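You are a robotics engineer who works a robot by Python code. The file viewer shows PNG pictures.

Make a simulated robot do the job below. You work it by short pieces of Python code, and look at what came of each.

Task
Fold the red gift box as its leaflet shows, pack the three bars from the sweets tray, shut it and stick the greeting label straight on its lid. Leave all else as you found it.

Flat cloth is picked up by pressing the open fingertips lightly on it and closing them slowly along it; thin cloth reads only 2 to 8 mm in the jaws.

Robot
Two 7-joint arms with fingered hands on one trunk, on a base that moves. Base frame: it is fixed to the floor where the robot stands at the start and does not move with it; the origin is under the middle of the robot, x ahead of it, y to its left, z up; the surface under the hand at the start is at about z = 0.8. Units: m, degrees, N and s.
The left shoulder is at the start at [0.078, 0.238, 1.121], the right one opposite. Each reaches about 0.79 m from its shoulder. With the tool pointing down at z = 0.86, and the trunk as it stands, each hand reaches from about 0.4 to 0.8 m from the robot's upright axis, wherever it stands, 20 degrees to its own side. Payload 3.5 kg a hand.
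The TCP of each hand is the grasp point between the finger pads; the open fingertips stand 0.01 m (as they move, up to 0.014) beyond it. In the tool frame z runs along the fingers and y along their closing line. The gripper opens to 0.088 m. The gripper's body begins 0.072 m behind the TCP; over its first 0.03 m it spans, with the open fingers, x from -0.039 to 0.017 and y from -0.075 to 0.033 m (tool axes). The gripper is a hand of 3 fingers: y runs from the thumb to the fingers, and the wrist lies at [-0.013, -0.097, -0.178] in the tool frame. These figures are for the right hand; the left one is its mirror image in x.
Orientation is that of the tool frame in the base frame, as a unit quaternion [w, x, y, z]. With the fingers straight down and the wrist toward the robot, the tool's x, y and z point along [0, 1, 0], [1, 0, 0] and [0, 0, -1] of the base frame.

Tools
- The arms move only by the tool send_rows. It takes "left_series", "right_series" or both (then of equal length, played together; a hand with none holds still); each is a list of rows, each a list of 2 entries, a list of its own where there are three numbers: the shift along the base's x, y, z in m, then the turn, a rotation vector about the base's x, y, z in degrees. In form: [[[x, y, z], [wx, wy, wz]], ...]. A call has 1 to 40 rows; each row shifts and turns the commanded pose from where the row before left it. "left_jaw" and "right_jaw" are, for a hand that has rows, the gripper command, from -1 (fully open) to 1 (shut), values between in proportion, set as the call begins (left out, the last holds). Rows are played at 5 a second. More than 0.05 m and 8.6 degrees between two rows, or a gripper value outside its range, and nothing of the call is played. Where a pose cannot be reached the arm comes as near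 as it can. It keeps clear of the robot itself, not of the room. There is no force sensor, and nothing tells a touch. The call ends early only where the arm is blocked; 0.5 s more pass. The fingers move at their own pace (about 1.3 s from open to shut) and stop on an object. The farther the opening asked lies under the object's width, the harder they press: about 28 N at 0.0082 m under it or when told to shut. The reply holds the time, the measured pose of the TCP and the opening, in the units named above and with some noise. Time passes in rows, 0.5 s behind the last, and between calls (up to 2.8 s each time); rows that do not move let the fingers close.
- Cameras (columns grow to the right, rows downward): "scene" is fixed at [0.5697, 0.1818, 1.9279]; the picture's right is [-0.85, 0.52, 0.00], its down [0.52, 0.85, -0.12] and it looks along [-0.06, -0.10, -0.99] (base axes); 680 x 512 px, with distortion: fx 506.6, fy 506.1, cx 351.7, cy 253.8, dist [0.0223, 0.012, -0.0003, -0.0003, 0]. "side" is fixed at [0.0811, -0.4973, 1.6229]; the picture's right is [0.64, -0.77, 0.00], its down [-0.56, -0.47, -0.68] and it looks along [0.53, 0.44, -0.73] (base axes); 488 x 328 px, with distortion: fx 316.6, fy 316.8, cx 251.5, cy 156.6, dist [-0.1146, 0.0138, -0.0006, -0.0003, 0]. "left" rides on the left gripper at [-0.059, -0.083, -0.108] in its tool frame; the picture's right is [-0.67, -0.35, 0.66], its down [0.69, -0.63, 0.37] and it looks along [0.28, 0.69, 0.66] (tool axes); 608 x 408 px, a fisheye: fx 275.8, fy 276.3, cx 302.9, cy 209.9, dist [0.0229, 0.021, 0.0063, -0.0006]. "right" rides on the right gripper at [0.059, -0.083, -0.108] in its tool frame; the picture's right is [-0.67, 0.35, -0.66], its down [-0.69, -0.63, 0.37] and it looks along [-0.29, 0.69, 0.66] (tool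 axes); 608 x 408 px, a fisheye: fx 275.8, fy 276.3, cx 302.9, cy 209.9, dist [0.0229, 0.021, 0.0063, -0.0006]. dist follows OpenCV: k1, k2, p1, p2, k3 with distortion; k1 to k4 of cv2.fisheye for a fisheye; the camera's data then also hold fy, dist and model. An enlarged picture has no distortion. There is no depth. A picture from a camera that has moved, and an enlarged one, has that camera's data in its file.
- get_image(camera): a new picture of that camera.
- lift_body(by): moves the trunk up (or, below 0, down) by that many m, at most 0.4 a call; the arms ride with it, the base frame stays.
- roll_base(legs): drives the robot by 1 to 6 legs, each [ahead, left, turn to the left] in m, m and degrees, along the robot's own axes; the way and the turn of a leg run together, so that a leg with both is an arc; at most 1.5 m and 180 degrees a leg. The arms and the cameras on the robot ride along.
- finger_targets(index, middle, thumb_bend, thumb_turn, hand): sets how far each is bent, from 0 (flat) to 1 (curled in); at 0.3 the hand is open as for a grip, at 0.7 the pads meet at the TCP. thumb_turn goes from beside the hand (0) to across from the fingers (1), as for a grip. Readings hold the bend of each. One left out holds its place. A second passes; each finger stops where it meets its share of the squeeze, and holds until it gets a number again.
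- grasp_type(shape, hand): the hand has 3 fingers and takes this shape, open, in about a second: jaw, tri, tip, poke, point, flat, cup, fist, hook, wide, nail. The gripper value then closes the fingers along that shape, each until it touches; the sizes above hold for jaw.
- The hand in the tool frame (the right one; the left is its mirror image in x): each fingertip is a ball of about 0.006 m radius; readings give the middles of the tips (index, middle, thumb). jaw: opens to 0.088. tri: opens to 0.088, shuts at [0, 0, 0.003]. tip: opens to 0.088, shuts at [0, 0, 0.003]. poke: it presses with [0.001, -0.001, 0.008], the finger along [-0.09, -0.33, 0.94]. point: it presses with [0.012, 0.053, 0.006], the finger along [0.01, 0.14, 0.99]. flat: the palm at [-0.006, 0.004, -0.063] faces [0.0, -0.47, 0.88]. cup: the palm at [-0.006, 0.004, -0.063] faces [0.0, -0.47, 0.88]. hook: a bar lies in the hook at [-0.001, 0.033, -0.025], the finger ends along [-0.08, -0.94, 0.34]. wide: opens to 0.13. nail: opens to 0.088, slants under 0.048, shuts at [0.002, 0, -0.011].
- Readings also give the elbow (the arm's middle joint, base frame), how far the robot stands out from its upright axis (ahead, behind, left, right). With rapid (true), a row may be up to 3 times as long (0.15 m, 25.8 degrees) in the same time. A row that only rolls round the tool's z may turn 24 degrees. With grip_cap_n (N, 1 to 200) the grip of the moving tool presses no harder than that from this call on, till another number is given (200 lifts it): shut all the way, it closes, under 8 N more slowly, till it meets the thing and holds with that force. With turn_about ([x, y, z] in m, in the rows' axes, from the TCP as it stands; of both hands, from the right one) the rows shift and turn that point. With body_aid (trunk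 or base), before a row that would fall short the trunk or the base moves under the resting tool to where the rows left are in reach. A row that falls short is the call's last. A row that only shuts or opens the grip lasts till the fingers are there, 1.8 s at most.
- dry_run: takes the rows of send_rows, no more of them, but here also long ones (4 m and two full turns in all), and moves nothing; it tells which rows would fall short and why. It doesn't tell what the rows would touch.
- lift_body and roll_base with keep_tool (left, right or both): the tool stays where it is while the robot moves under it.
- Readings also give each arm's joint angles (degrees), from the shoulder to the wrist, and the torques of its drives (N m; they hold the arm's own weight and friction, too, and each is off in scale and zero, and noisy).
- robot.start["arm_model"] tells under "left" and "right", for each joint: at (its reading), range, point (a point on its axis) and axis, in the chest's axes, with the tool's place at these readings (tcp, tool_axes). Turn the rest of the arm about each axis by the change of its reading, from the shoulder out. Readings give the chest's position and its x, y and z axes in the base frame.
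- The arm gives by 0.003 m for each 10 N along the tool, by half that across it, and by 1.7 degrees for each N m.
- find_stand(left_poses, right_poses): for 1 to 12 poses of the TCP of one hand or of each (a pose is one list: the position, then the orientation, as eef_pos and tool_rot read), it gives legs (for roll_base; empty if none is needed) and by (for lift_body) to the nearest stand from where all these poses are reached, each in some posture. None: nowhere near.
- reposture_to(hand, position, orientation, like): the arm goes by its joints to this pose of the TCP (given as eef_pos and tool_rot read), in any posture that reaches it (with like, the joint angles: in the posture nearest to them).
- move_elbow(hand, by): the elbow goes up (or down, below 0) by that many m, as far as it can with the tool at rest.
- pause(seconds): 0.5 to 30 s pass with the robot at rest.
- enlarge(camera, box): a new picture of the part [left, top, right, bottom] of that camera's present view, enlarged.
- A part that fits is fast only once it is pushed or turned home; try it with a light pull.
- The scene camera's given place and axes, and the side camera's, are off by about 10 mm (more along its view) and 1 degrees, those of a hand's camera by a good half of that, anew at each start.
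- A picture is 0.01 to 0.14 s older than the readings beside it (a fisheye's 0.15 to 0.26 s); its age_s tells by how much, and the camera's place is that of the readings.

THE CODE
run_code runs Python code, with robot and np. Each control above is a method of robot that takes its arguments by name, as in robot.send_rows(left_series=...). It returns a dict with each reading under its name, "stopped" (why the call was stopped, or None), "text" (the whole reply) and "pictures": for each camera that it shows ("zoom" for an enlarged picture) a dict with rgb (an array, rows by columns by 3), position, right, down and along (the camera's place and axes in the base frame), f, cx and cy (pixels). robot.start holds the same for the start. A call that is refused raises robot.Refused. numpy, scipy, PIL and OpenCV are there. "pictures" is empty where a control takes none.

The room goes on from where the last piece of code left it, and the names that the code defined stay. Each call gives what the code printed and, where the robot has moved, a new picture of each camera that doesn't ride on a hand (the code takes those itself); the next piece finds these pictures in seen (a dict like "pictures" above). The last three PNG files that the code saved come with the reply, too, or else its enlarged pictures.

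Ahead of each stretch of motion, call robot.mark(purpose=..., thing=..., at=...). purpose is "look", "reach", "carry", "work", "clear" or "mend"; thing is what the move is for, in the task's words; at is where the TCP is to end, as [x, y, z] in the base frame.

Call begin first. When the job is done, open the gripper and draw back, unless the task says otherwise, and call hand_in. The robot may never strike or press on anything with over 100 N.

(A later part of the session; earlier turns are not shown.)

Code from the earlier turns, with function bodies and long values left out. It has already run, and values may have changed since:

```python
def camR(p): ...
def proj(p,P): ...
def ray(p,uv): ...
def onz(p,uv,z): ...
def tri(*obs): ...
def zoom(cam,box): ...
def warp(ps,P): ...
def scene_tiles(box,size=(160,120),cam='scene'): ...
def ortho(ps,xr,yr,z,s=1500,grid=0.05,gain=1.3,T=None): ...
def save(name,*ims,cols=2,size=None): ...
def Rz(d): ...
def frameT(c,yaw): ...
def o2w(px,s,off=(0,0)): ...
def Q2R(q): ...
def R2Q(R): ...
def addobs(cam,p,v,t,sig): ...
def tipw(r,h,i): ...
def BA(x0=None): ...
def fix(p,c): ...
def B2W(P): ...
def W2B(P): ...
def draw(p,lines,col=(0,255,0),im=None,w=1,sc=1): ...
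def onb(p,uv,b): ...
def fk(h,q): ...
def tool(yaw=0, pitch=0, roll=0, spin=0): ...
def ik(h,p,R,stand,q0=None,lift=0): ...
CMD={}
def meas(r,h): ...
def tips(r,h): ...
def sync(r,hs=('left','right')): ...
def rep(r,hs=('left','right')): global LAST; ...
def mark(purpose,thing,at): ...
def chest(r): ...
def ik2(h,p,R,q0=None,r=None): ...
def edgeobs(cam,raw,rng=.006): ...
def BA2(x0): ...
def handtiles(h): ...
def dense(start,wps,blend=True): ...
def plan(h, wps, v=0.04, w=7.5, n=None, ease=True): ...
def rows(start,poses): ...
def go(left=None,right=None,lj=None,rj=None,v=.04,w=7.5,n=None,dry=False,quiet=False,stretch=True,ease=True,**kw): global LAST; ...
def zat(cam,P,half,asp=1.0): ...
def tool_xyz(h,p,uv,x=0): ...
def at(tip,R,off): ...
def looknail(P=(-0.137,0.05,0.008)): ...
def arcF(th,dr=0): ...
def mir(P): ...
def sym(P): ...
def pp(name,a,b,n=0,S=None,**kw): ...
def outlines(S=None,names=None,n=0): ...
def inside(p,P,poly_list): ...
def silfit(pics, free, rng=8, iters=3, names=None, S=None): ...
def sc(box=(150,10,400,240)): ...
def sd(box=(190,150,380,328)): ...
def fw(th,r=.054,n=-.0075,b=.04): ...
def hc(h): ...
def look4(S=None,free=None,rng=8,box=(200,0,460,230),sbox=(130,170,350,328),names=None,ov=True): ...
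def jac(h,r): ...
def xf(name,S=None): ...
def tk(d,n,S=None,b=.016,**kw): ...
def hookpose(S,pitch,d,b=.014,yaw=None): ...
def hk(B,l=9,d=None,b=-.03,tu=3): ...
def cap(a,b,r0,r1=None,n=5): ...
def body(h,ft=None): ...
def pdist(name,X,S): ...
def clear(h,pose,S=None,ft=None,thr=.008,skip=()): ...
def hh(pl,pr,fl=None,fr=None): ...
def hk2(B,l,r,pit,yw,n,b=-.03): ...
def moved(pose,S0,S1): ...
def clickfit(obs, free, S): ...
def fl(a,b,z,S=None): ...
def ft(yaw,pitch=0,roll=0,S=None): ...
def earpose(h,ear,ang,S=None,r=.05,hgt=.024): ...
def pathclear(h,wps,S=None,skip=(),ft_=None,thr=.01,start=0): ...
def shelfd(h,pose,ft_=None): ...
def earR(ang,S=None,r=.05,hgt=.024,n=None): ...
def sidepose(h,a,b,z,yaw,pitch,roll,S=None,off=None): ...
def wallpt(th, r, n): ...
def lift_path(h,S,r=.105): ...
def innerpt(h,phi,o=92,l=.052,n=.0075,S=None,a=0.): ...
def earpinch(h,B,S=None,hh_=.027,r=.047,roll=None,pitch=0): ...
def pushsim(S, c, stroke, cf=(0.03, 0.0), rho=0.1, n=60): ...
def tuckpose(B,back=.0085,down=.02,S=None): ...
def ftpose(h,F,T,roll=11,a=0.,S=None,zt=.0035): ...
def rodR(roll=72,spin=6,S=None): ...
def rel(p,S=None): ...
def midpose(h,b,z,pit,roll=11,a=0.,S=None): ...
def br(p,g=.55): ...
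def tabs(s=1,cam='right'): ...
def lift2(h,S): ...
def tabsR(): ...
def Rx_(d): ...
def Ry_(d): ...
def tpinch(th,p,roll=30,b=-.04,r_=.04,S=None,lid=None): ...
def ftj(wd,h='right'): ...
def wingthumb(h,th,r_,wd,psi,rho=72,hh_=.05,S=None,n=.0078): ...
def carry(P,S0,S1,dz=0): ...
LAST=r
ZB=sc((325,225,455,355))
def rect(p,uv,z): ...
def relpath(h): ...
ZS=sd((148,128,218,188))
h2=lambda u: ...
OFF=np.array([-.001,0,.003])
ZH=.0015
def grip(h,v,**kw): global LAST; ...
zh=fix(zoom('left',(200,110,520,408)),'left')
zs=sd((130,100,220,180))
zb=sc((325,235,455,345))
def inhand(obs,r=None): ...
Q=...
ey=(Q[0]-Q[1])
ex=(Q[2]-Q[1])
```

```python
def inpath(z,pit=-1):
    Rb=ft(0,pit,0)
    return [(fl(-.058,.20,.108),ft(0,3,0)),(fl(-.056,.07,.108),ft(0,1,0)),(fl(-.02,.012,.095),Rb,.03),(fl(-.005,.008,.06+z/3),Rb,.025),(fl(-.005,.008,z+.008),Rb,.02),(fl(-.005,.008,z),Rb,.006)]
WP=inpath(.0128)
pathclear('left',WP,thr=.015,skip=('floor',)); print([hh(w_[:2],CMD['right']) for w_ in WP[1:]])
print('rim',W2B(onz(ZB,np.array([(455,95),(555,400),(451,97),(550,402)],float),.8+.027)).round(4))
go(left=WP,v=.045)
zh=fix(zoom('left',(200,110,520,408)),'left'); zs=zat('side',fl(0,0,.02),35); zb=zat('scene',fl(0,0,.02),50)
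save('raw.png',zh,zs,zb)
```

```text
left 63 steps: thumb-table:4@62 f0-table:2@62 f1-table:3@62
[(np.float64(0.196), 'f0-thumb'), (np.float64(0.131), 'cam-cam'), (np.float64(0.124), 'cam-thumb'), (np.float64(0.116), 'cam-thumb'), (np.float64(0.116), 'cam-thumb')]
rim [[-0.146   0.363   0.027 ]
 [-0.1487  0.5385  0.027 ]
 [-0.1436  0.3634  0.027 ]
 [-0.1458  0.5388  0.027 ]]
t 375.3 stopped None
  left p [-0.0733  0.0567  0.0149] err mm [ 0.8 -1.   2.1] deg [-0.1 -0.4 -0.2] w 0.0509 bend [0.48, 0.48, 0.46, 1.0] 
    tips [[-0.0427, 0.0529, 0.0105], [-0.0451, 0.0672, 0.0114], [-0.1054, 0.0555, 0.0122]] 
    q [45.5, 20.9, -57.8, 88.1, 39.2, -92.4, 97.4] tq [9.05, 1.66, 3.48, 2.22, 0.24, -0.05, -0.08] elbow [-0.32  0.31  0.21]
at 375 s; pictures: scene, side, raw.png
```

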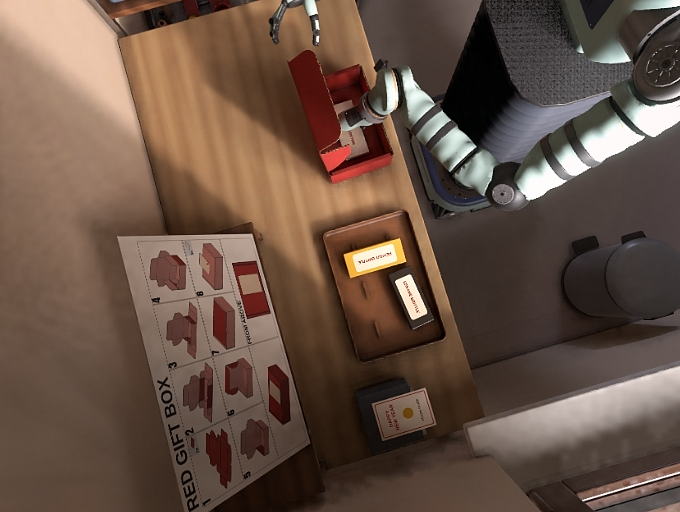

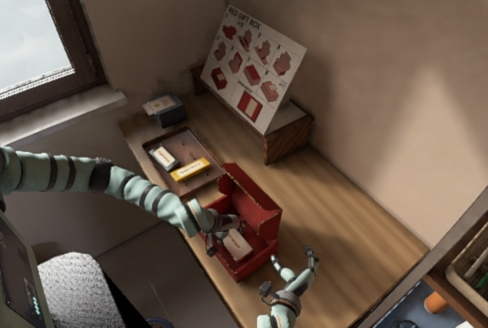

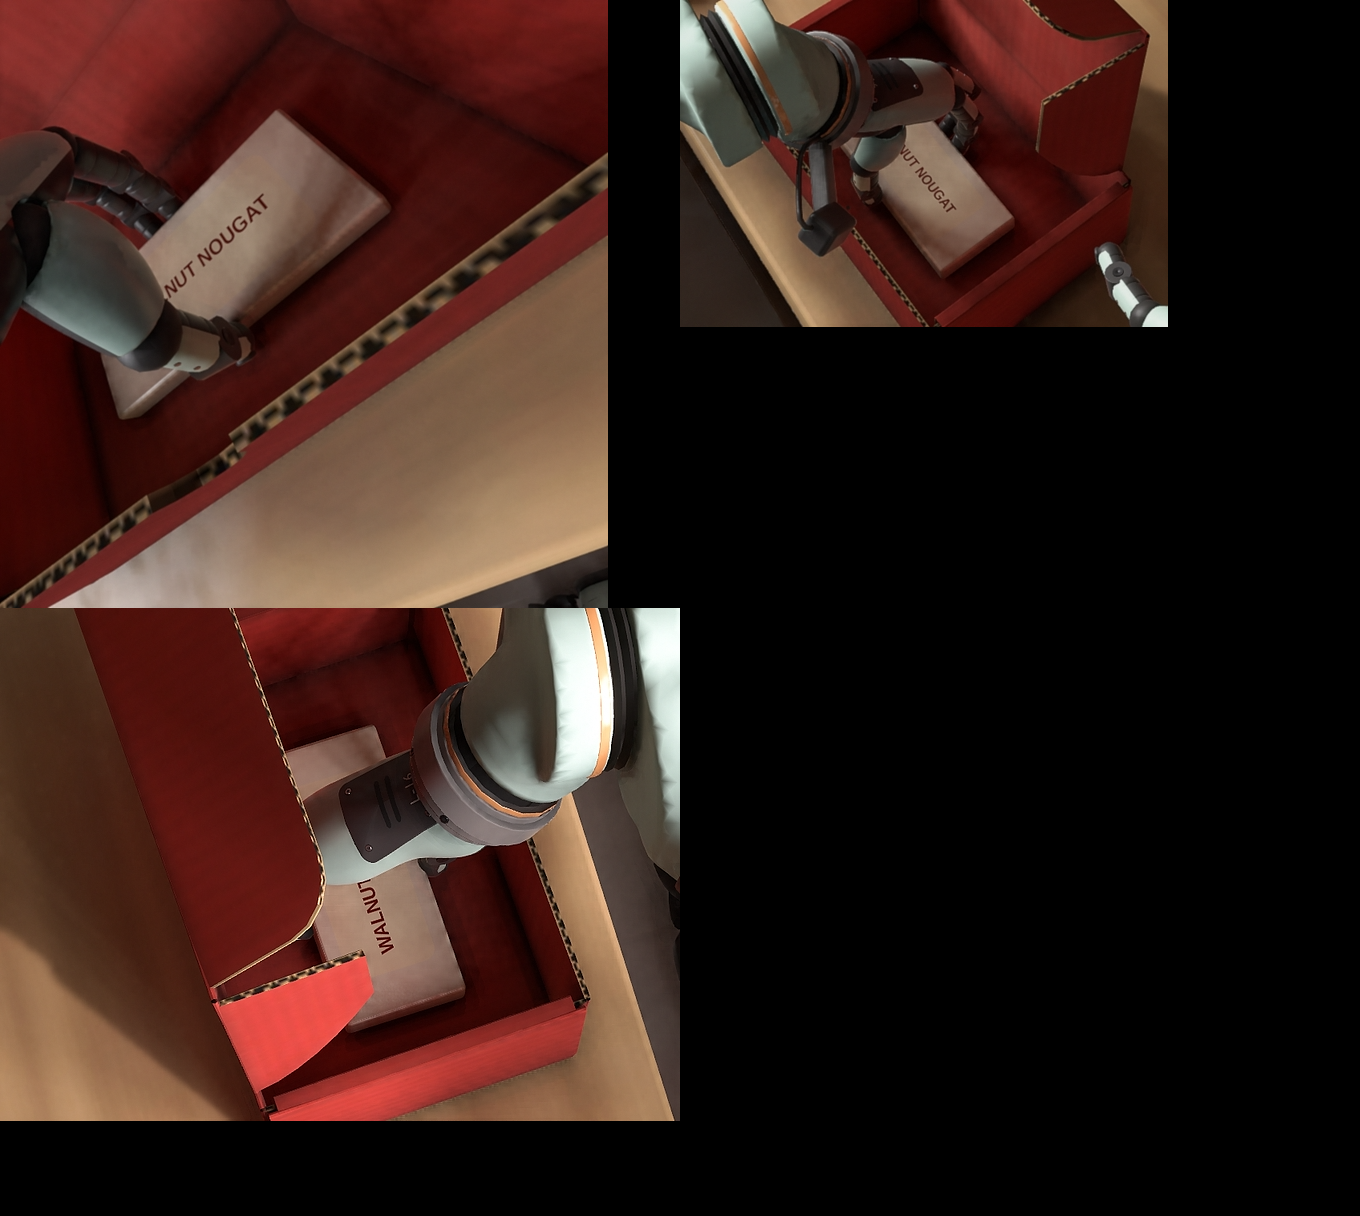

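```python
def outpath(z):
    Rb=ft(0,-1,0)
    return [(fl(-.005,.008,z+.004),Rb,.004),(fl(-.008,.008,.06),Rb,.03),(fl(-.025,.015,.098),Rb),(fl(-.058,.08,.106),ft(0,1,0)),(fl(-.058,.20,.102),ft(0,3,0))]
RS=tool(6.9,7,0); cs=np.array([-.0979+.0016+.002,.4575,.0188]); GS=at(cs,RS,OFF)
WP=outpath(.0128)+[(GS[0]+[-.004,-.02,.06],RS),(GS[0]+[0,0,.03],RS,.03)]
pathclear('left',WP,thr=.012,skip=('floor',),ft_=ftj(.064,'left'),start=3)
mark('clear','walnut bar',WP[2][0])
go(left=WP[:3],lj=-.46,v=.04,quiet=True,ease=False)
mark('reach','sesame bar',GS[0])
go(left=WP[3:],v=.048)
zh=fix(zoom('left',(200,110,520,408)),'left'); zs=zat('side',fl(0,0,.02),35); zb=zat('scene',fl(0,0,.02),50)
save('raw.png',zh,zs,zb)
```

```text
left 65 steps: thumb-F:11@8 thumb-bars:6@64 f0-bars:-3@64 f1-bars:-3@64
t 379.9 stopped None
  left p [-0.095   0.4618  0.0504] err mm [-0.2  3.3 -1.4] deg [-0.   0.   0.2] w 0.0656 bend [0.41, 0.41, 0.4, 0.99] 
    tips [[-0.057, 0.4614, 0.0506], [-0.0586, 0.4752, 0.0522], [-0.1334, 0.4573, 0.0427]] 
    q [15.3, 73.0, -33.4, 99.1, 44.4, -43.3, 64.1] tq [6.68, 10.3, 6.05, 1.52, -0.21, 0.09, 0.05] elbow [-0.47  0.54  0.32]
at 380 s; pictures: scene, side, raw.png
```

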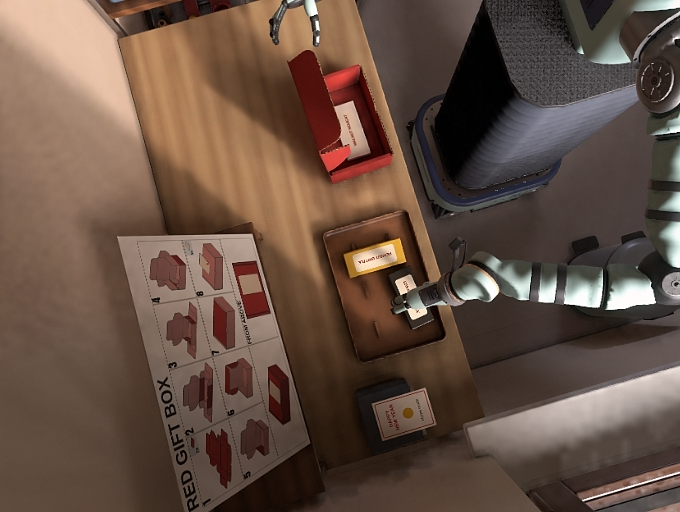

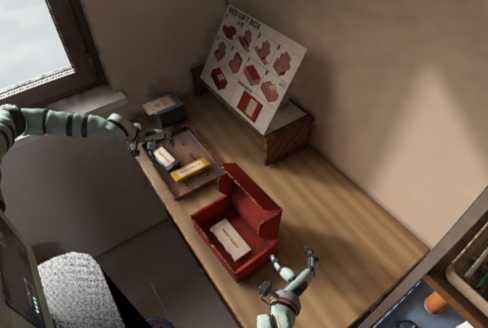

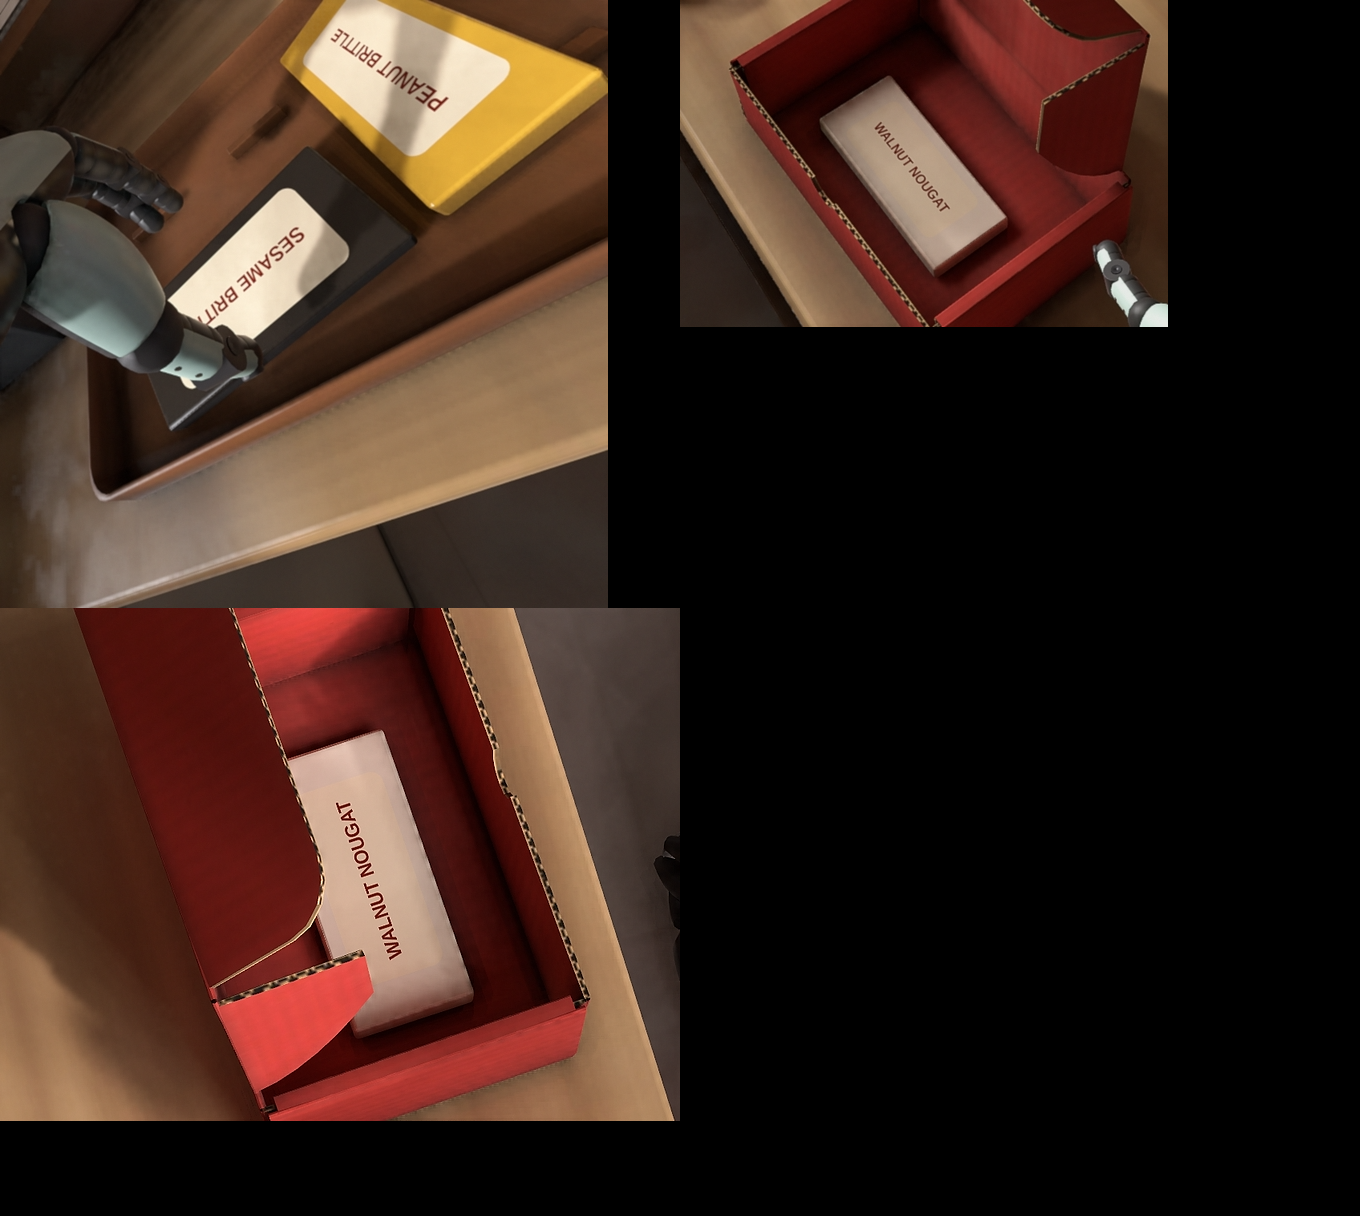

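```python
print('sesame near edge',W2B(onz(zh,np.array([(413,236),(169,428)],float),.818)).round(4),'far',W2B(onz(zh,np.array([(308,146)],float),.831)).round(4))
for zr in (.024,.028): print('rim',W2B(onz(zh,np.array([(600,245),(400,343),(200,443)],float),.8+zr)).round(4))
for o in ([(zb,(383,123)),(zs,(254,263))],[(zb,(473,383)),(zs,(140,122))]):
    X,e=tri(*o); print('walnut in box',rel(W2B(X)).round(4),np.round(e,4))
X,e=tri((zh,(103,497)),(ZB,(556,447))); print('rim corner',W2B(X).round(4),e)
```

```text
sesame near edge [[-0.1156  0.3906  0.018 ]
 [-0.1309  0.5166  0.018 ]] far [[-0.0645  0.3974  0.031 ]]
rim [[-0.1448  0.3605  0.024 ]
 [-0.144   0.4134  0.024 ]
 [-0.1432  0.4967  0.024 ]]
rim [[-0.1459  0.3614  0.028 ]
 [-0.1451  0.4127  0.028 ]
 [-0.1444  0.4935  0.028 ]]
walnut in box [-0.0361 -0.0548  0.0192] [0.001 0.001]
walnut in box [-0.0359  0.0702  0.014 ] [0.0002 0.0002]
rim corner [-0.143   0.5637  0.0186] [0.00015034794541804526, 0.0001503479454180117]
at 380 s; pictures: none, as the robot has not moved
```

```python
go(left=[(GS[0]+[0,-.002,0],RS)],v=.012)
grip('left',1,grip_cap_n=14)
assert .046<LAST['left_width']<.056
mark('carry','sesame bar',fl(-.008,.01,.026))
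go(left=[(CMD['left'][0]+[0,0,.012],CMD['left'][1],.008),(np.array([-.10,.42,.085]),tool(4,5,0))],v=.03)
zh=fix(zoom('left',(200,110,520,408)),'left'); zs=sd((120,110,210,190)); zb=sc((335,235,465,345))
save('raw.png',zh,zs,zb)
```

```text
t 381.8 stopped None
  left p [-0.0932  0.459   0.0219] err mm [1.6 2.5 0.1] deg [-0.   0.   0.2] w 0.0658 bend [0.41, 0.41, 0.4, 0.99] 
    tips [[-0.0552, 0.4586, 0.0221], [-0.0568, 0.4724, 0.0237], [-0.1316, 0.4545, 0.0142]] 
    q [15.8, 69.1, -35.8, 95.0, 39.9, -40.6, 64.1] tq [7.35, 10.98, 5.79, 1.72, -0.08, 0.18, 0.04] elbow [-0.47  0.53  0.3 ]
t 383.1 stopped None
  left p [-0.0931  0.4591  0.022 ] err mm [1.7 2.6 0.2] deg [-0.   0.   0.2] w 0.0534 bend [0.51, 0.5, 0.4, 0.99] 
    tips [[-0.0661, 0.4573, 0.0214], [-0.0661, 0.4719, 0.0212], [-0.1319, 0.4544, 0.0152]] 
    q [15.9, 69.2, -35.8, 95.0, 39.9, -40.6, 64.1] tq [6.84, 10.64, 5.69, 1.56, -0.18, 0.2, 0.03] elbow [-0.47  0.53  0.3 ]
t 384.6 stopped None
  left p [-0.0979  0.4208  0.0842] err mm [ 2.1  0.8 -0.8] deg [ 0.4 -0.3  0.2] w 0.0512 bend [0.52, 0.52, 0.43, 0.99] 
    tips [[-0.0713, 0.419, 0.0839], [-0.0726, 0.4319, 0.0824], [-0.1349, 0.4183, 0.0784]] 
    q [19.3, 75.6, -34.8, 107.3, 49.8, -51.8, 67.3] tq [7.9, 10.83, 6.35, 1.29, -0.16, 0.26, 0.01] elbow [-0.46  0.54  0.34]
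at 385 s; pictures: scene, side, raw.png
```

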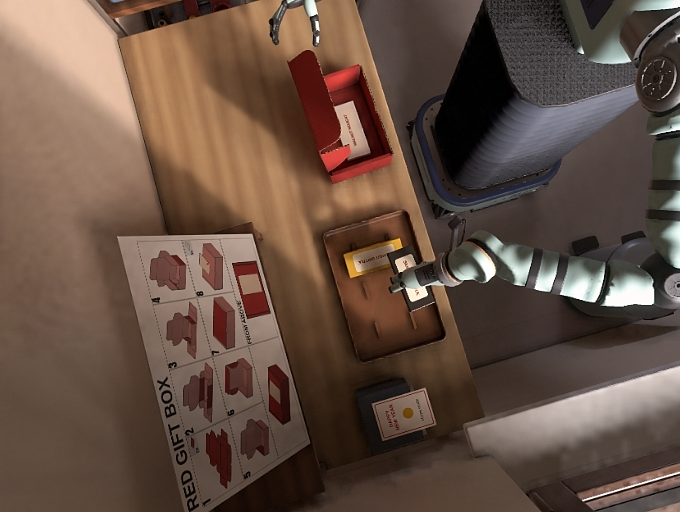

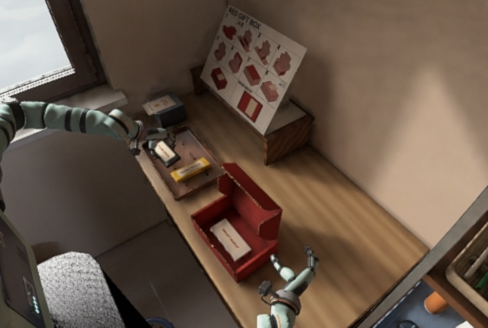

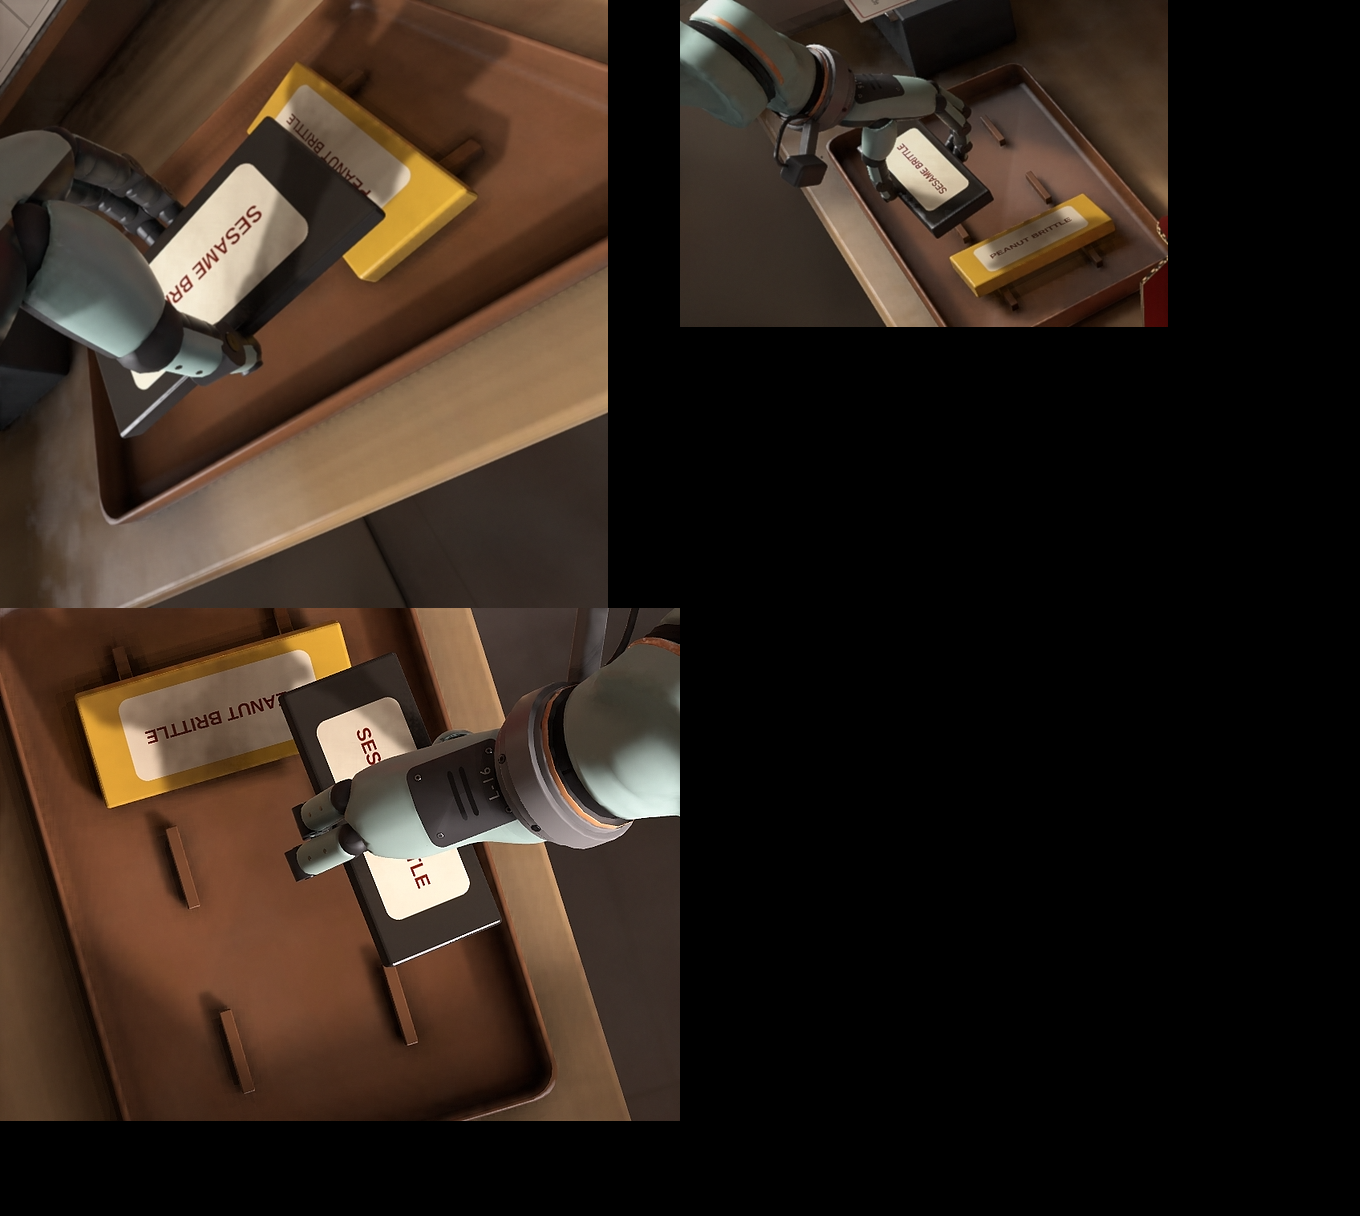

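```python
Q=inhand([[(zb,(279,84)),(zh,(267,117)),(zs,(312,192))],[(zb,(395,45)),(zh,(384,211)),(zs,(253,227))],[(zb,(499,313)),(zh,(121,436))]])
ey=(Q[0]-Q[1]); ex=(Q[2]-Q[1]); tx=np.degrees(np.arctan2(-ey[2],ey[1])); tc=(Q[0]+Q[2])/2
print('tilt about x',tx.round(1),'about y',np.degrees(np.arctan2(ex[2],ex[0])).round(1),'yaw',np.degrees(np.arctan2(ex[1],ex[0])).round(1),'top centre',tc.round(4))
def inpath(z,a=-.005,b=.008,pit=-1,yw=0):
    Rb=ft(yw,pit,0)
    return [(fl(-.056,.20,.108),ft(0,2,0)),(fl(-.055,.07,.108),ft(yw,0,0)),(fl(a-.015,b+.004,.097),Rb,.03),(fl(a,b,.06+z/3),Rb,.025),(fl(a,b,z+.008),Rb,.02),(fl(a,b,z),Rb,.006)]
assert abs(tx)<9 and abs(tc[2])<.008
ZP=.0128+.0135+.0005
WP=inpath(ZP,a=-.0095+.0045,b=.0077-float(np.clip(tc[0],-.006,.004))+.001,pit=-float(np.clip(tx,0,5)))
pathclear('left',WP,thr=.012,skip=('floor',))
go(left=WP,v=.045)
zh=fix(zoom('left',(200,110,520,408)),'left'); zs=zat('side',fl(0,0,.02),35); zb=zat('scene',fl(0,0,.02),50)
save('raw.png',zh,br(zs),zb)
```

```text
[-0.0643  0.0236 -0.0049] [0.9 0.9 0.3]
[-0.0642 -0.0323 -0.0045] [0.5 2.8 2.4]
[ 0.0633 -0.0332  0.0033] [0.2 0.2]
tilt about x 0.4 about y 3.5 yaw -0.4 top centre [-0.0005 -0.0048 -0.0008]
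left 57 steps: clear
t 388.5 stopped None
  left p [-0.0738  0.0605  0.0267] err mm [ 0.4  1.6 -0.1] deg [ 0.3 -0.  -0. ] w 0.05 bend [0.52, 0.52, 0.43, 0.99] 
    tips [[-0.0469, 0.0566, 0.0236], [-0.0484, 0.071, 0.0223], [-0.1111, 0.059, 0.0246]] 
    q [47.2, 22.8, -59.0, 90.6, 41.9, -94.5, 99.8] tq [10.24, 2.51, 4.2, 2.3, -0.07, -0.17, -0.08] elbow [-0.31  0.32  0.22]
at 389 s; pictures: scene, side, raw.png
```

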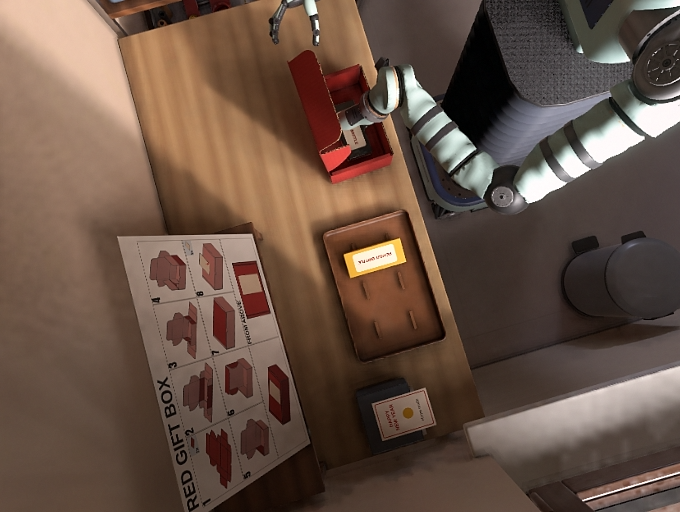

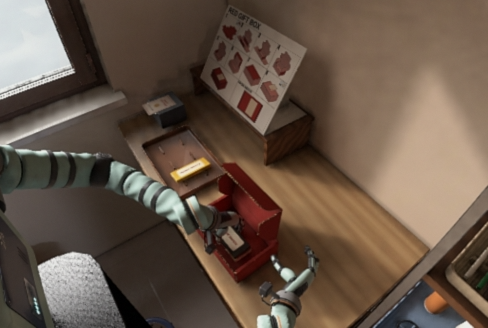

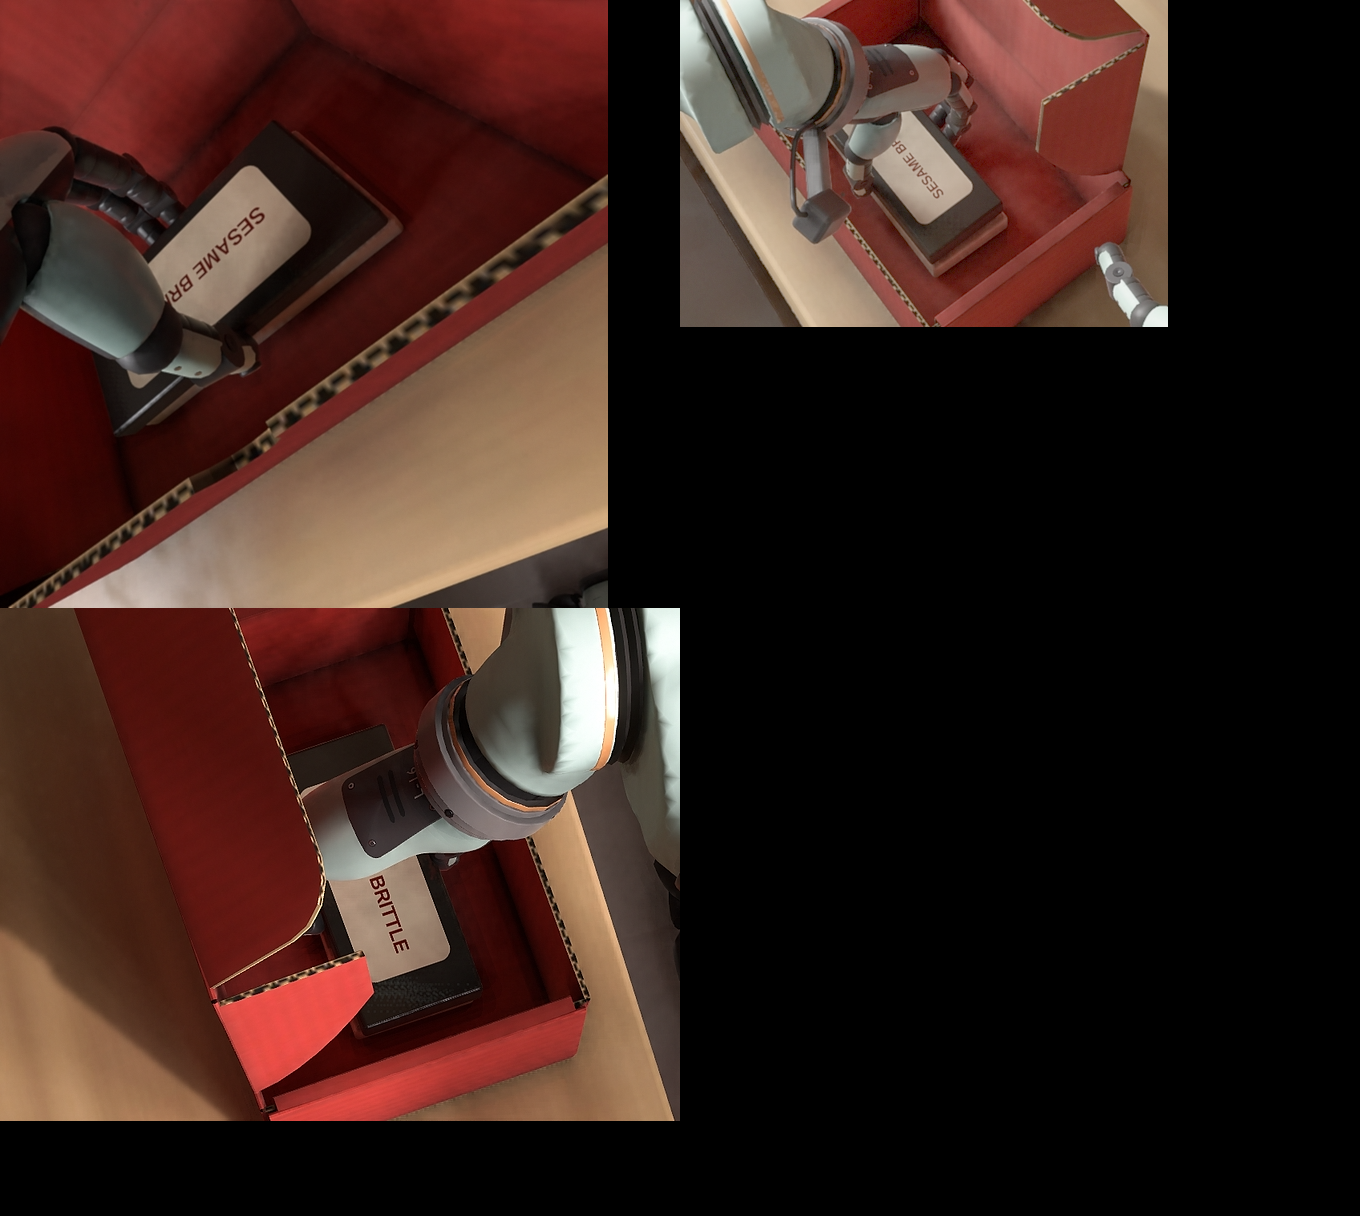

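```python
def outpath():
    p=rel(CMD['left'][0]); Rb=CMD['left'][1]
    return [(fl(p[0],p[1],p[2]+.003),Rb,.003),(fl(p[0]-.002,p[1],.065),Rb,.03),(fl(-.025,.015,.098),Rb),(fl(-.058,.08,.106),ft(-8,1,0)),(fl(-.058,.18,.102),ft(-35,3,0))]
RP=tool(-91.3,9,4); GP=at([-.047,.3523,.0192],RP,OFF)
WP=outpath()+[(GP[0]+[-.02,-.04,.068],tool(-70,7,3)),(GP[0]+[0,0,.035],RP,.03)]
pathclear('left',WP,thr=.012,skip=('floor',),ft_=ftj(.066,'left'),start=3)
print(ik2('left',*GP,q0=[40,60,-50,80,100,-30,-40])); go(left=WP,dry=True,v=.048)
mark('clear','sesame bar',WP[2][0])
go(left=WP[:3],lj=-.52,v=.04,quiet=True,ease=False)
mark('reach','peanut bar',GP[0])
go(left=WP[3:],v=.048,w=8.2)
zh=fix(zoom('left',(200,110,520,408)),'left'); zs=zat('side',fl(0,0,.02),35); zb=zat('scene',fl(0,0,.02),50)
save('raw.png',zh,zs,zb)
```

```text
left 52 steps: thumb-F:11@6 thumb-bars:-6@51 f0-bars:4@51 f1-bars:5@51
(array([ 50.,  41., -36.,  31., 139., -99., -82.]), 0.0, array([-0.3 ,  0.41,  0.28]), array([-0.04,  0.48,  0.18]))
18 rows: every row is in reach
t 393.2 stopped None
  left p [-0.0461  0.3567  0.0561] err mm [ 0.1  3.9 -1.1] deg [-0.  -0.3  0.1] w 0.0673 bend [0.4, 0.39, 0.4, 0.99] 
    tips [[-0.0514, 0.3176, 0.0578], [-0.0368, 0.3161, 0.0595], [-0.0443, 0.3962, 0.048]] 
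    q [50.1, 49.8, -44.4, 44.0, 146.3, -95.1, -77.0] tq [13.14, 8.9, 3.96, 1.51, 0.37, 0.11, 0.05] elbow [-0.32  0.45  0.3 ]
at 393 s; pictures: scene, side, raw.png
```

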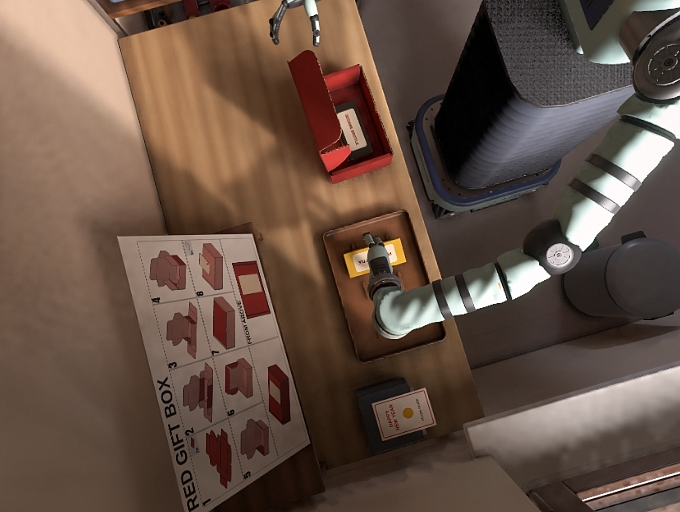

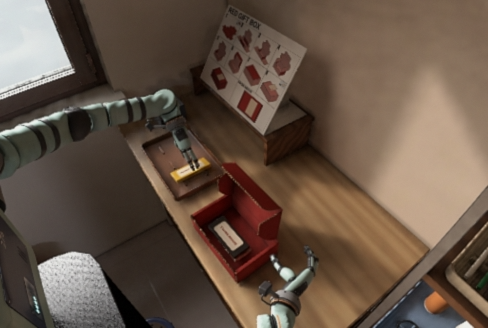

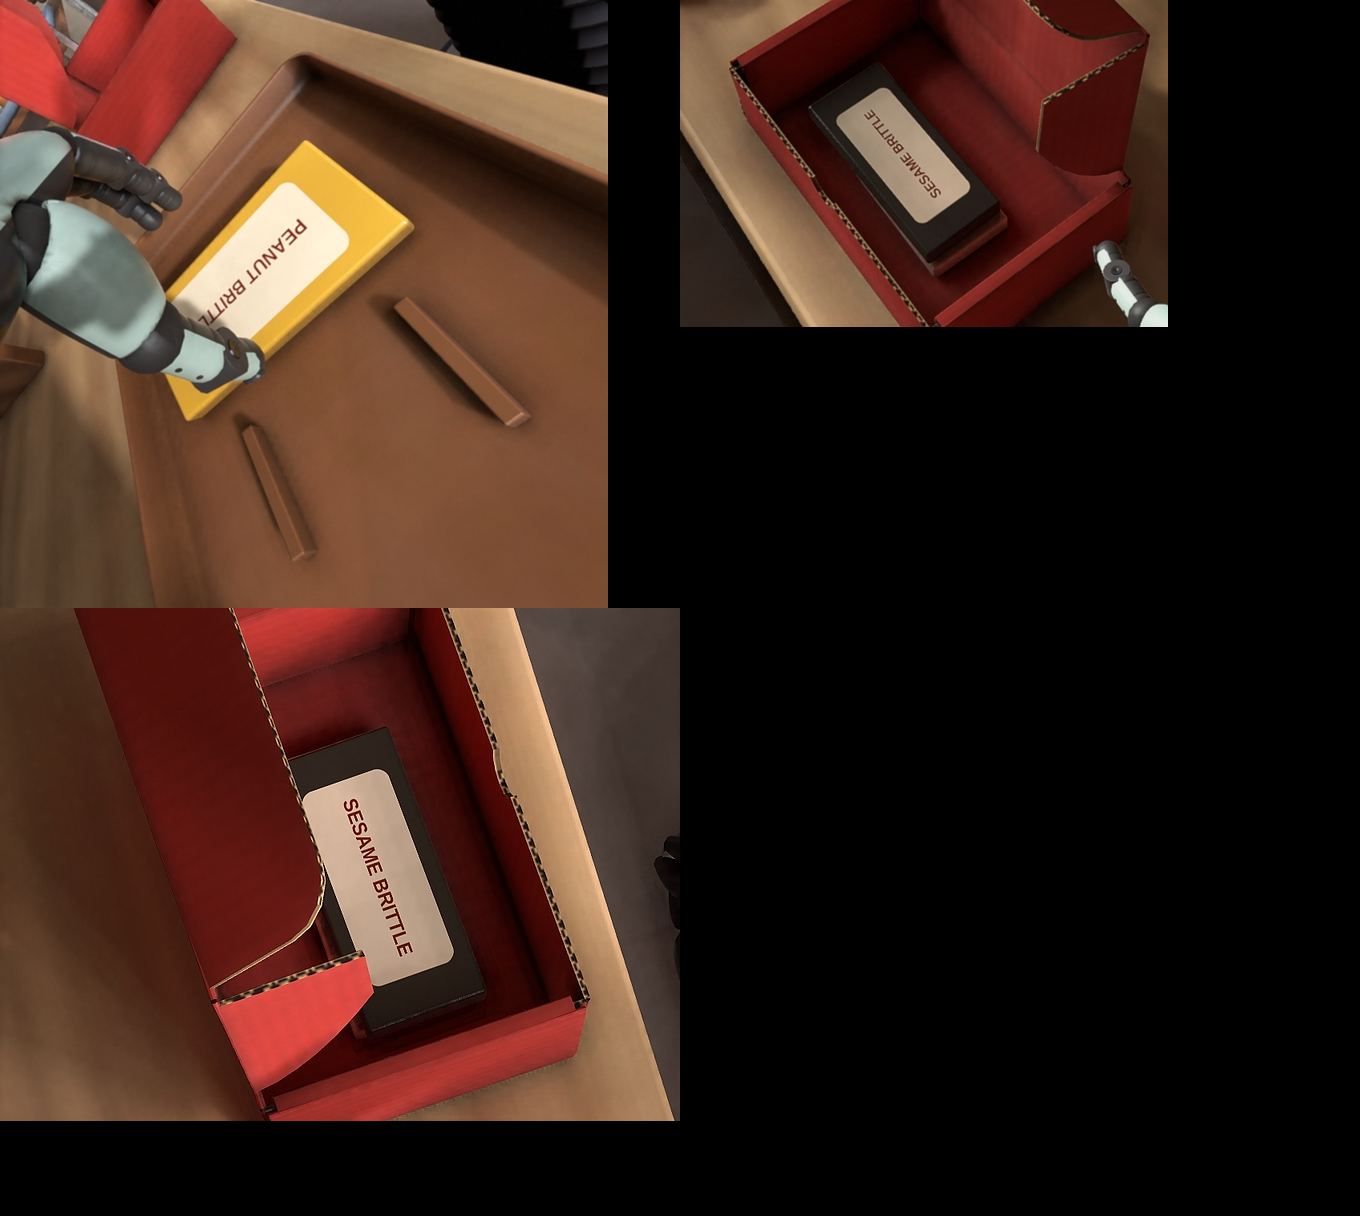

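```python
print('peanut left edge',W2B(onz(zh,np.array([(411,223),(189,416)],float),.818)).round(4),'right',W2B(onz(zh,np.array([(306,141)],float),.831)).round(4))
go(left=[(GP[0]+[0,-.003,0],RP)],v=.013)
grip('left',1,grip_cap_n=14)
assert .046<LAST['left_width']<.056
mark('carry','peanut bar',fl(-.008,.01,.04))
go(left=[(CMD['left'][0]+[0,0,.014],CMD['left'][1],.008),(np.array([-.06,.345,.07]),tool(-80,6,3)),(np.array([-.09,.315,.102]),tool(-40,3,1))],v=.03,w=8)
zh=fix(zoom('left',(200,110,520,408)),'left'); zs=zat('side',CMD['left'][0],35); zb=zat('scene',CMD['left'][0],50)
save('raw.png',zh,zs,zb)
```

```text
peanut left edge [[-0.11   0.383  0.018]
 [ 0.015  0.381  0.018]] right [[-0.1099  0.3307  0.031 ]]
t 395.2 stopped None
  left p [-0.0448  0.3521  0.0211] err mm [ 1.4  2.4 -1.1] deg [-0.  -0.2  0. ] w 0.0673 bend [0.4, 0.39, 0.4, 0.99] 
    tips [[-0.0501, 0.3131, 0.0229], [-0.0355, 0.3115, 0.0245], [-0.043, 0.3917, 0.013]] 
    q [49.7, 43.4, -40.1, 34.6, 141.6, -96.7, -81.7] tq [12.6, 8.58, 3.67, 1.84, 0.35, 0.1, 0.06] elbow [-0.31  0.42  0.28]
t 396.5 stopped None
  left p [-0.0449  0.3522  0.0209] err mm [ 1.3  2.5 -1.3] deg [-0.2 -0.1  0. ] w 0.0524 bend [0.47, 0.48, 0.45, 0.99] 
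    tips [[-0.0509, 0.3212, 0.0214], [-0.035, 0.3211, 0.0234], [-0.0433, 0.3849, 0.0132]] 
    q [49.7, 43.4, -40.1, 34.6, 141.7, -96.8, -81.7] tq [13.07, 7.94, 3.59, 1.82, 0.52, 0.06, 0.06] elbow [-0.31  0.42  0.28]
t 399.0 stopped None
  left p [-0.0877  0.3164  0.1012] err mm [ 2.3  1.4 -0.8] deg [-0.3 -0.   0.2] w 0.0505 bend [0.48, 0.48, 0.46, 0.99] 
    tips [[-0.0673, 0.2928, 0.0987], [-0.0575, 0.3043, 0.0988], [-0.1148, 0.3365, 0.0958]] 
    q [36.9, 73.6, -48.5, 102.6, 89.7, -42.2, 3.4] tq [9.49, 9.0, 6.76, 1.29, 0.14, 0.31, 0.01] elbow [-0.41  0.53  0.35]
at 399 s; pictures: scene, side, raw.png
```

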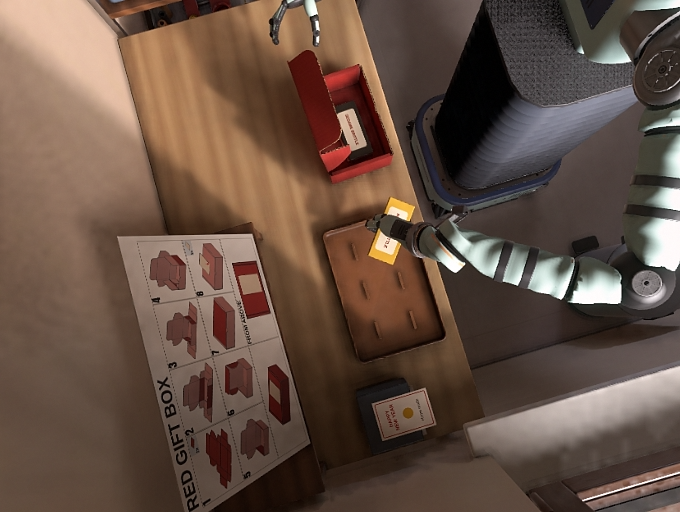

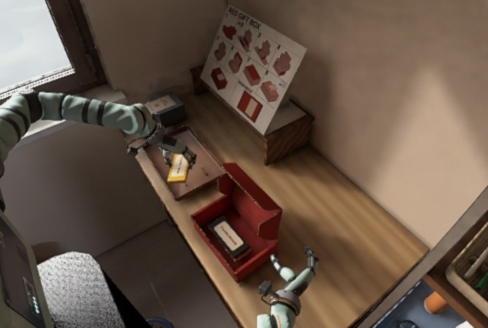

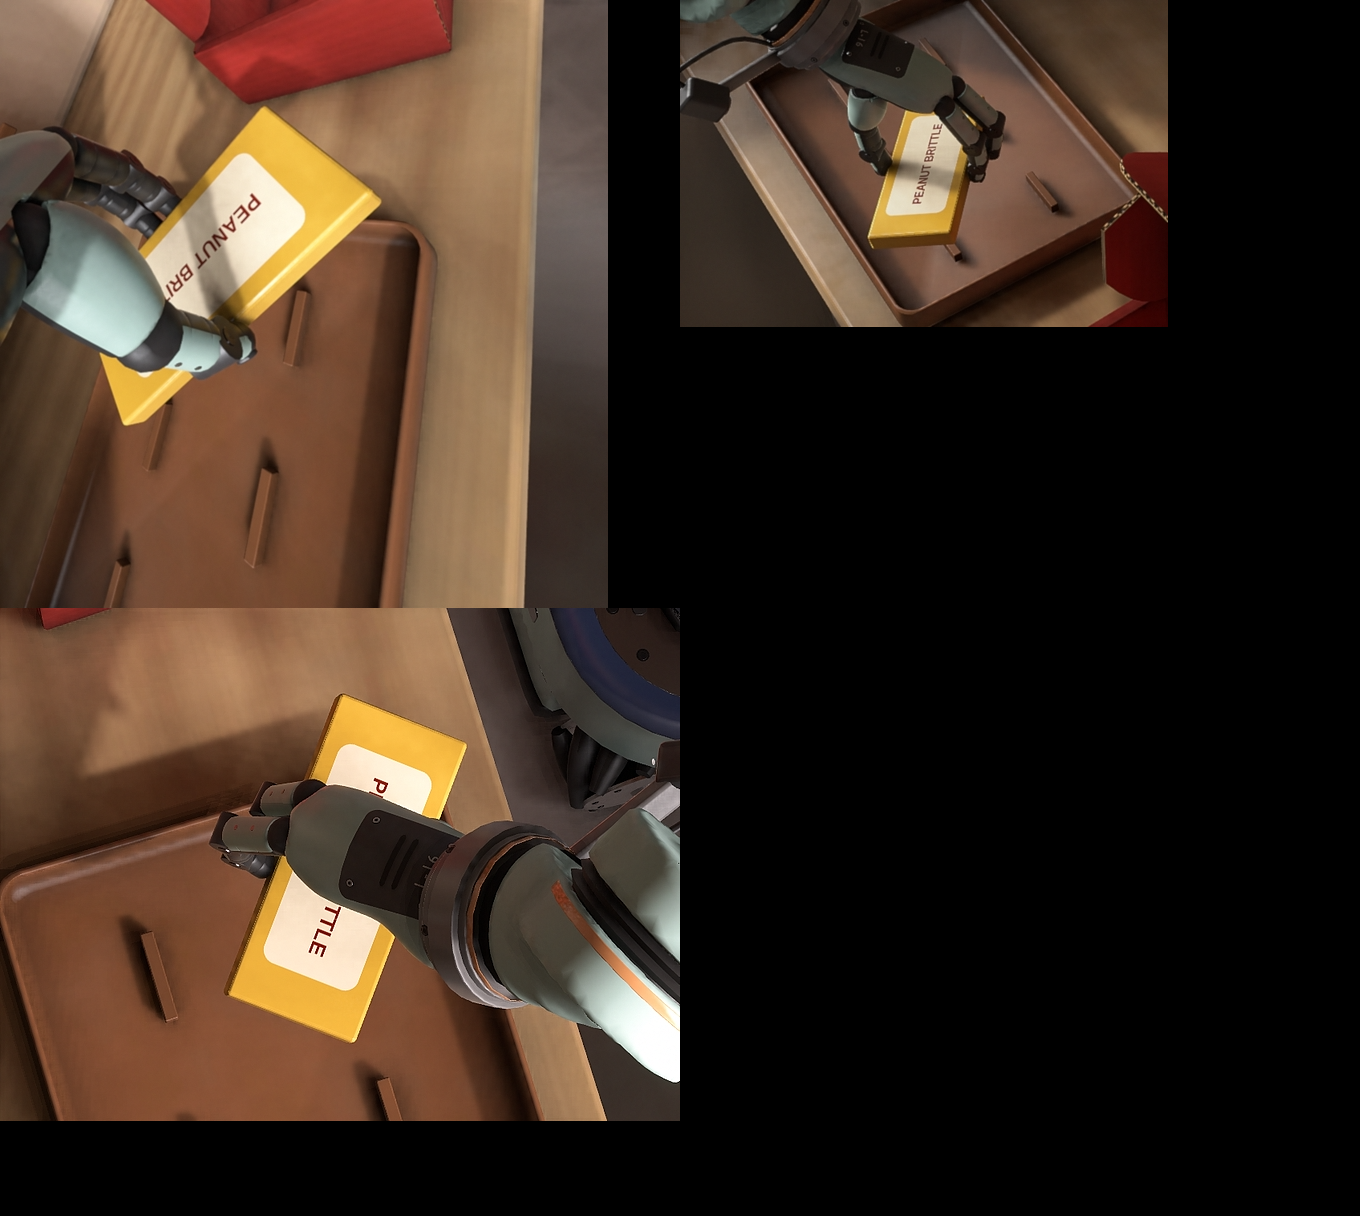

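```python
Q=inhand([[(zb,(343,87)),(zh,(264,109)),(zs,(272,237))],[(zb,(466,136)),(zh,(378,198)),(zs,(189,238))],[(zb,(355,432)),(zh,(125,423))]])
ey=(Q[0]-Q[1]); ex=(Q[2]-Q[1]); tx=np.degrees(np.arctan2(-ey[2],ey[1])); tc=(Q[0]+Q[2])/2; ty=np.degrees(np.arctan2(ex[2],ex[0]))
print('tilt about x',tx.round(1),'about y',ty.round(1),'yaw',np.degrees(np.arctan2(ex[1],ex[0])).round(1),'top centre',tc.round(4))
assert abs(tx)<9 and abs(tc[2])<.009 and abs(ty)<9
ZP=.0128+.027+.0005+float(np.clip(tc[2]+.002,-.003,0))
WP=inpath(ZP,a=-.0105+.0015,b=.0085-float(np.clip(tc[0],-.006,.004))-.001,pit=-float(np.clip(tx,0,5)))
WP[0]=(fl(-.056,.19,.108),ft(-6,2,0))
pathclear('left',WP,thr=.012,skip=('floor',))
go(left=WP,v=.045,w=8)
zh=fix(zoom('left',(200,110,520,408)),'left'); zs=zat('side',fl(0,0,.02),35); zb=zat('scene',fl(0,0,.02),50)
save('raw.png',zh,br(zs),zb)
```

```text
[-0.0645  0.0275 -0.0043] [1.7 1.7 1.3]
[-0.0664 -0.0276 -0.0011] [1.5 1.3 0.5]
[ 0.0595 -0.0318  0.0007] [1.5 1.5]
tilt about x 3.3 about y 0.8 yaw -1.9 top centre [-0.0025 -0.0022 -0.0018]
left 42 steps: clear
t 402.9 stopped None
  left p [-0.0772  0.0607  0.0399] err mm [ 0.9  1.1 -0.4] deg [ 0.4 -0.3  0.1] w 0.0489 bend [0.48, 0.48, 0.48, 1.0] 
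    tips [[-0.0468, 0.0569, 0.0347], [-0.0473, 0.0722, 0.0341], [-0.1108, 0.0589, 0.0387]] 
    q [49.6, 24.1, -59.4, 92.0, 48.3, -97.7, 101.5] tq [11.38, 2.26, 5.23, 2.93, -0.34, -0.01, 0.01] elbow [-0.3   0.32  0.23]
at 403 s; pictures: scene, side, raw.png
```

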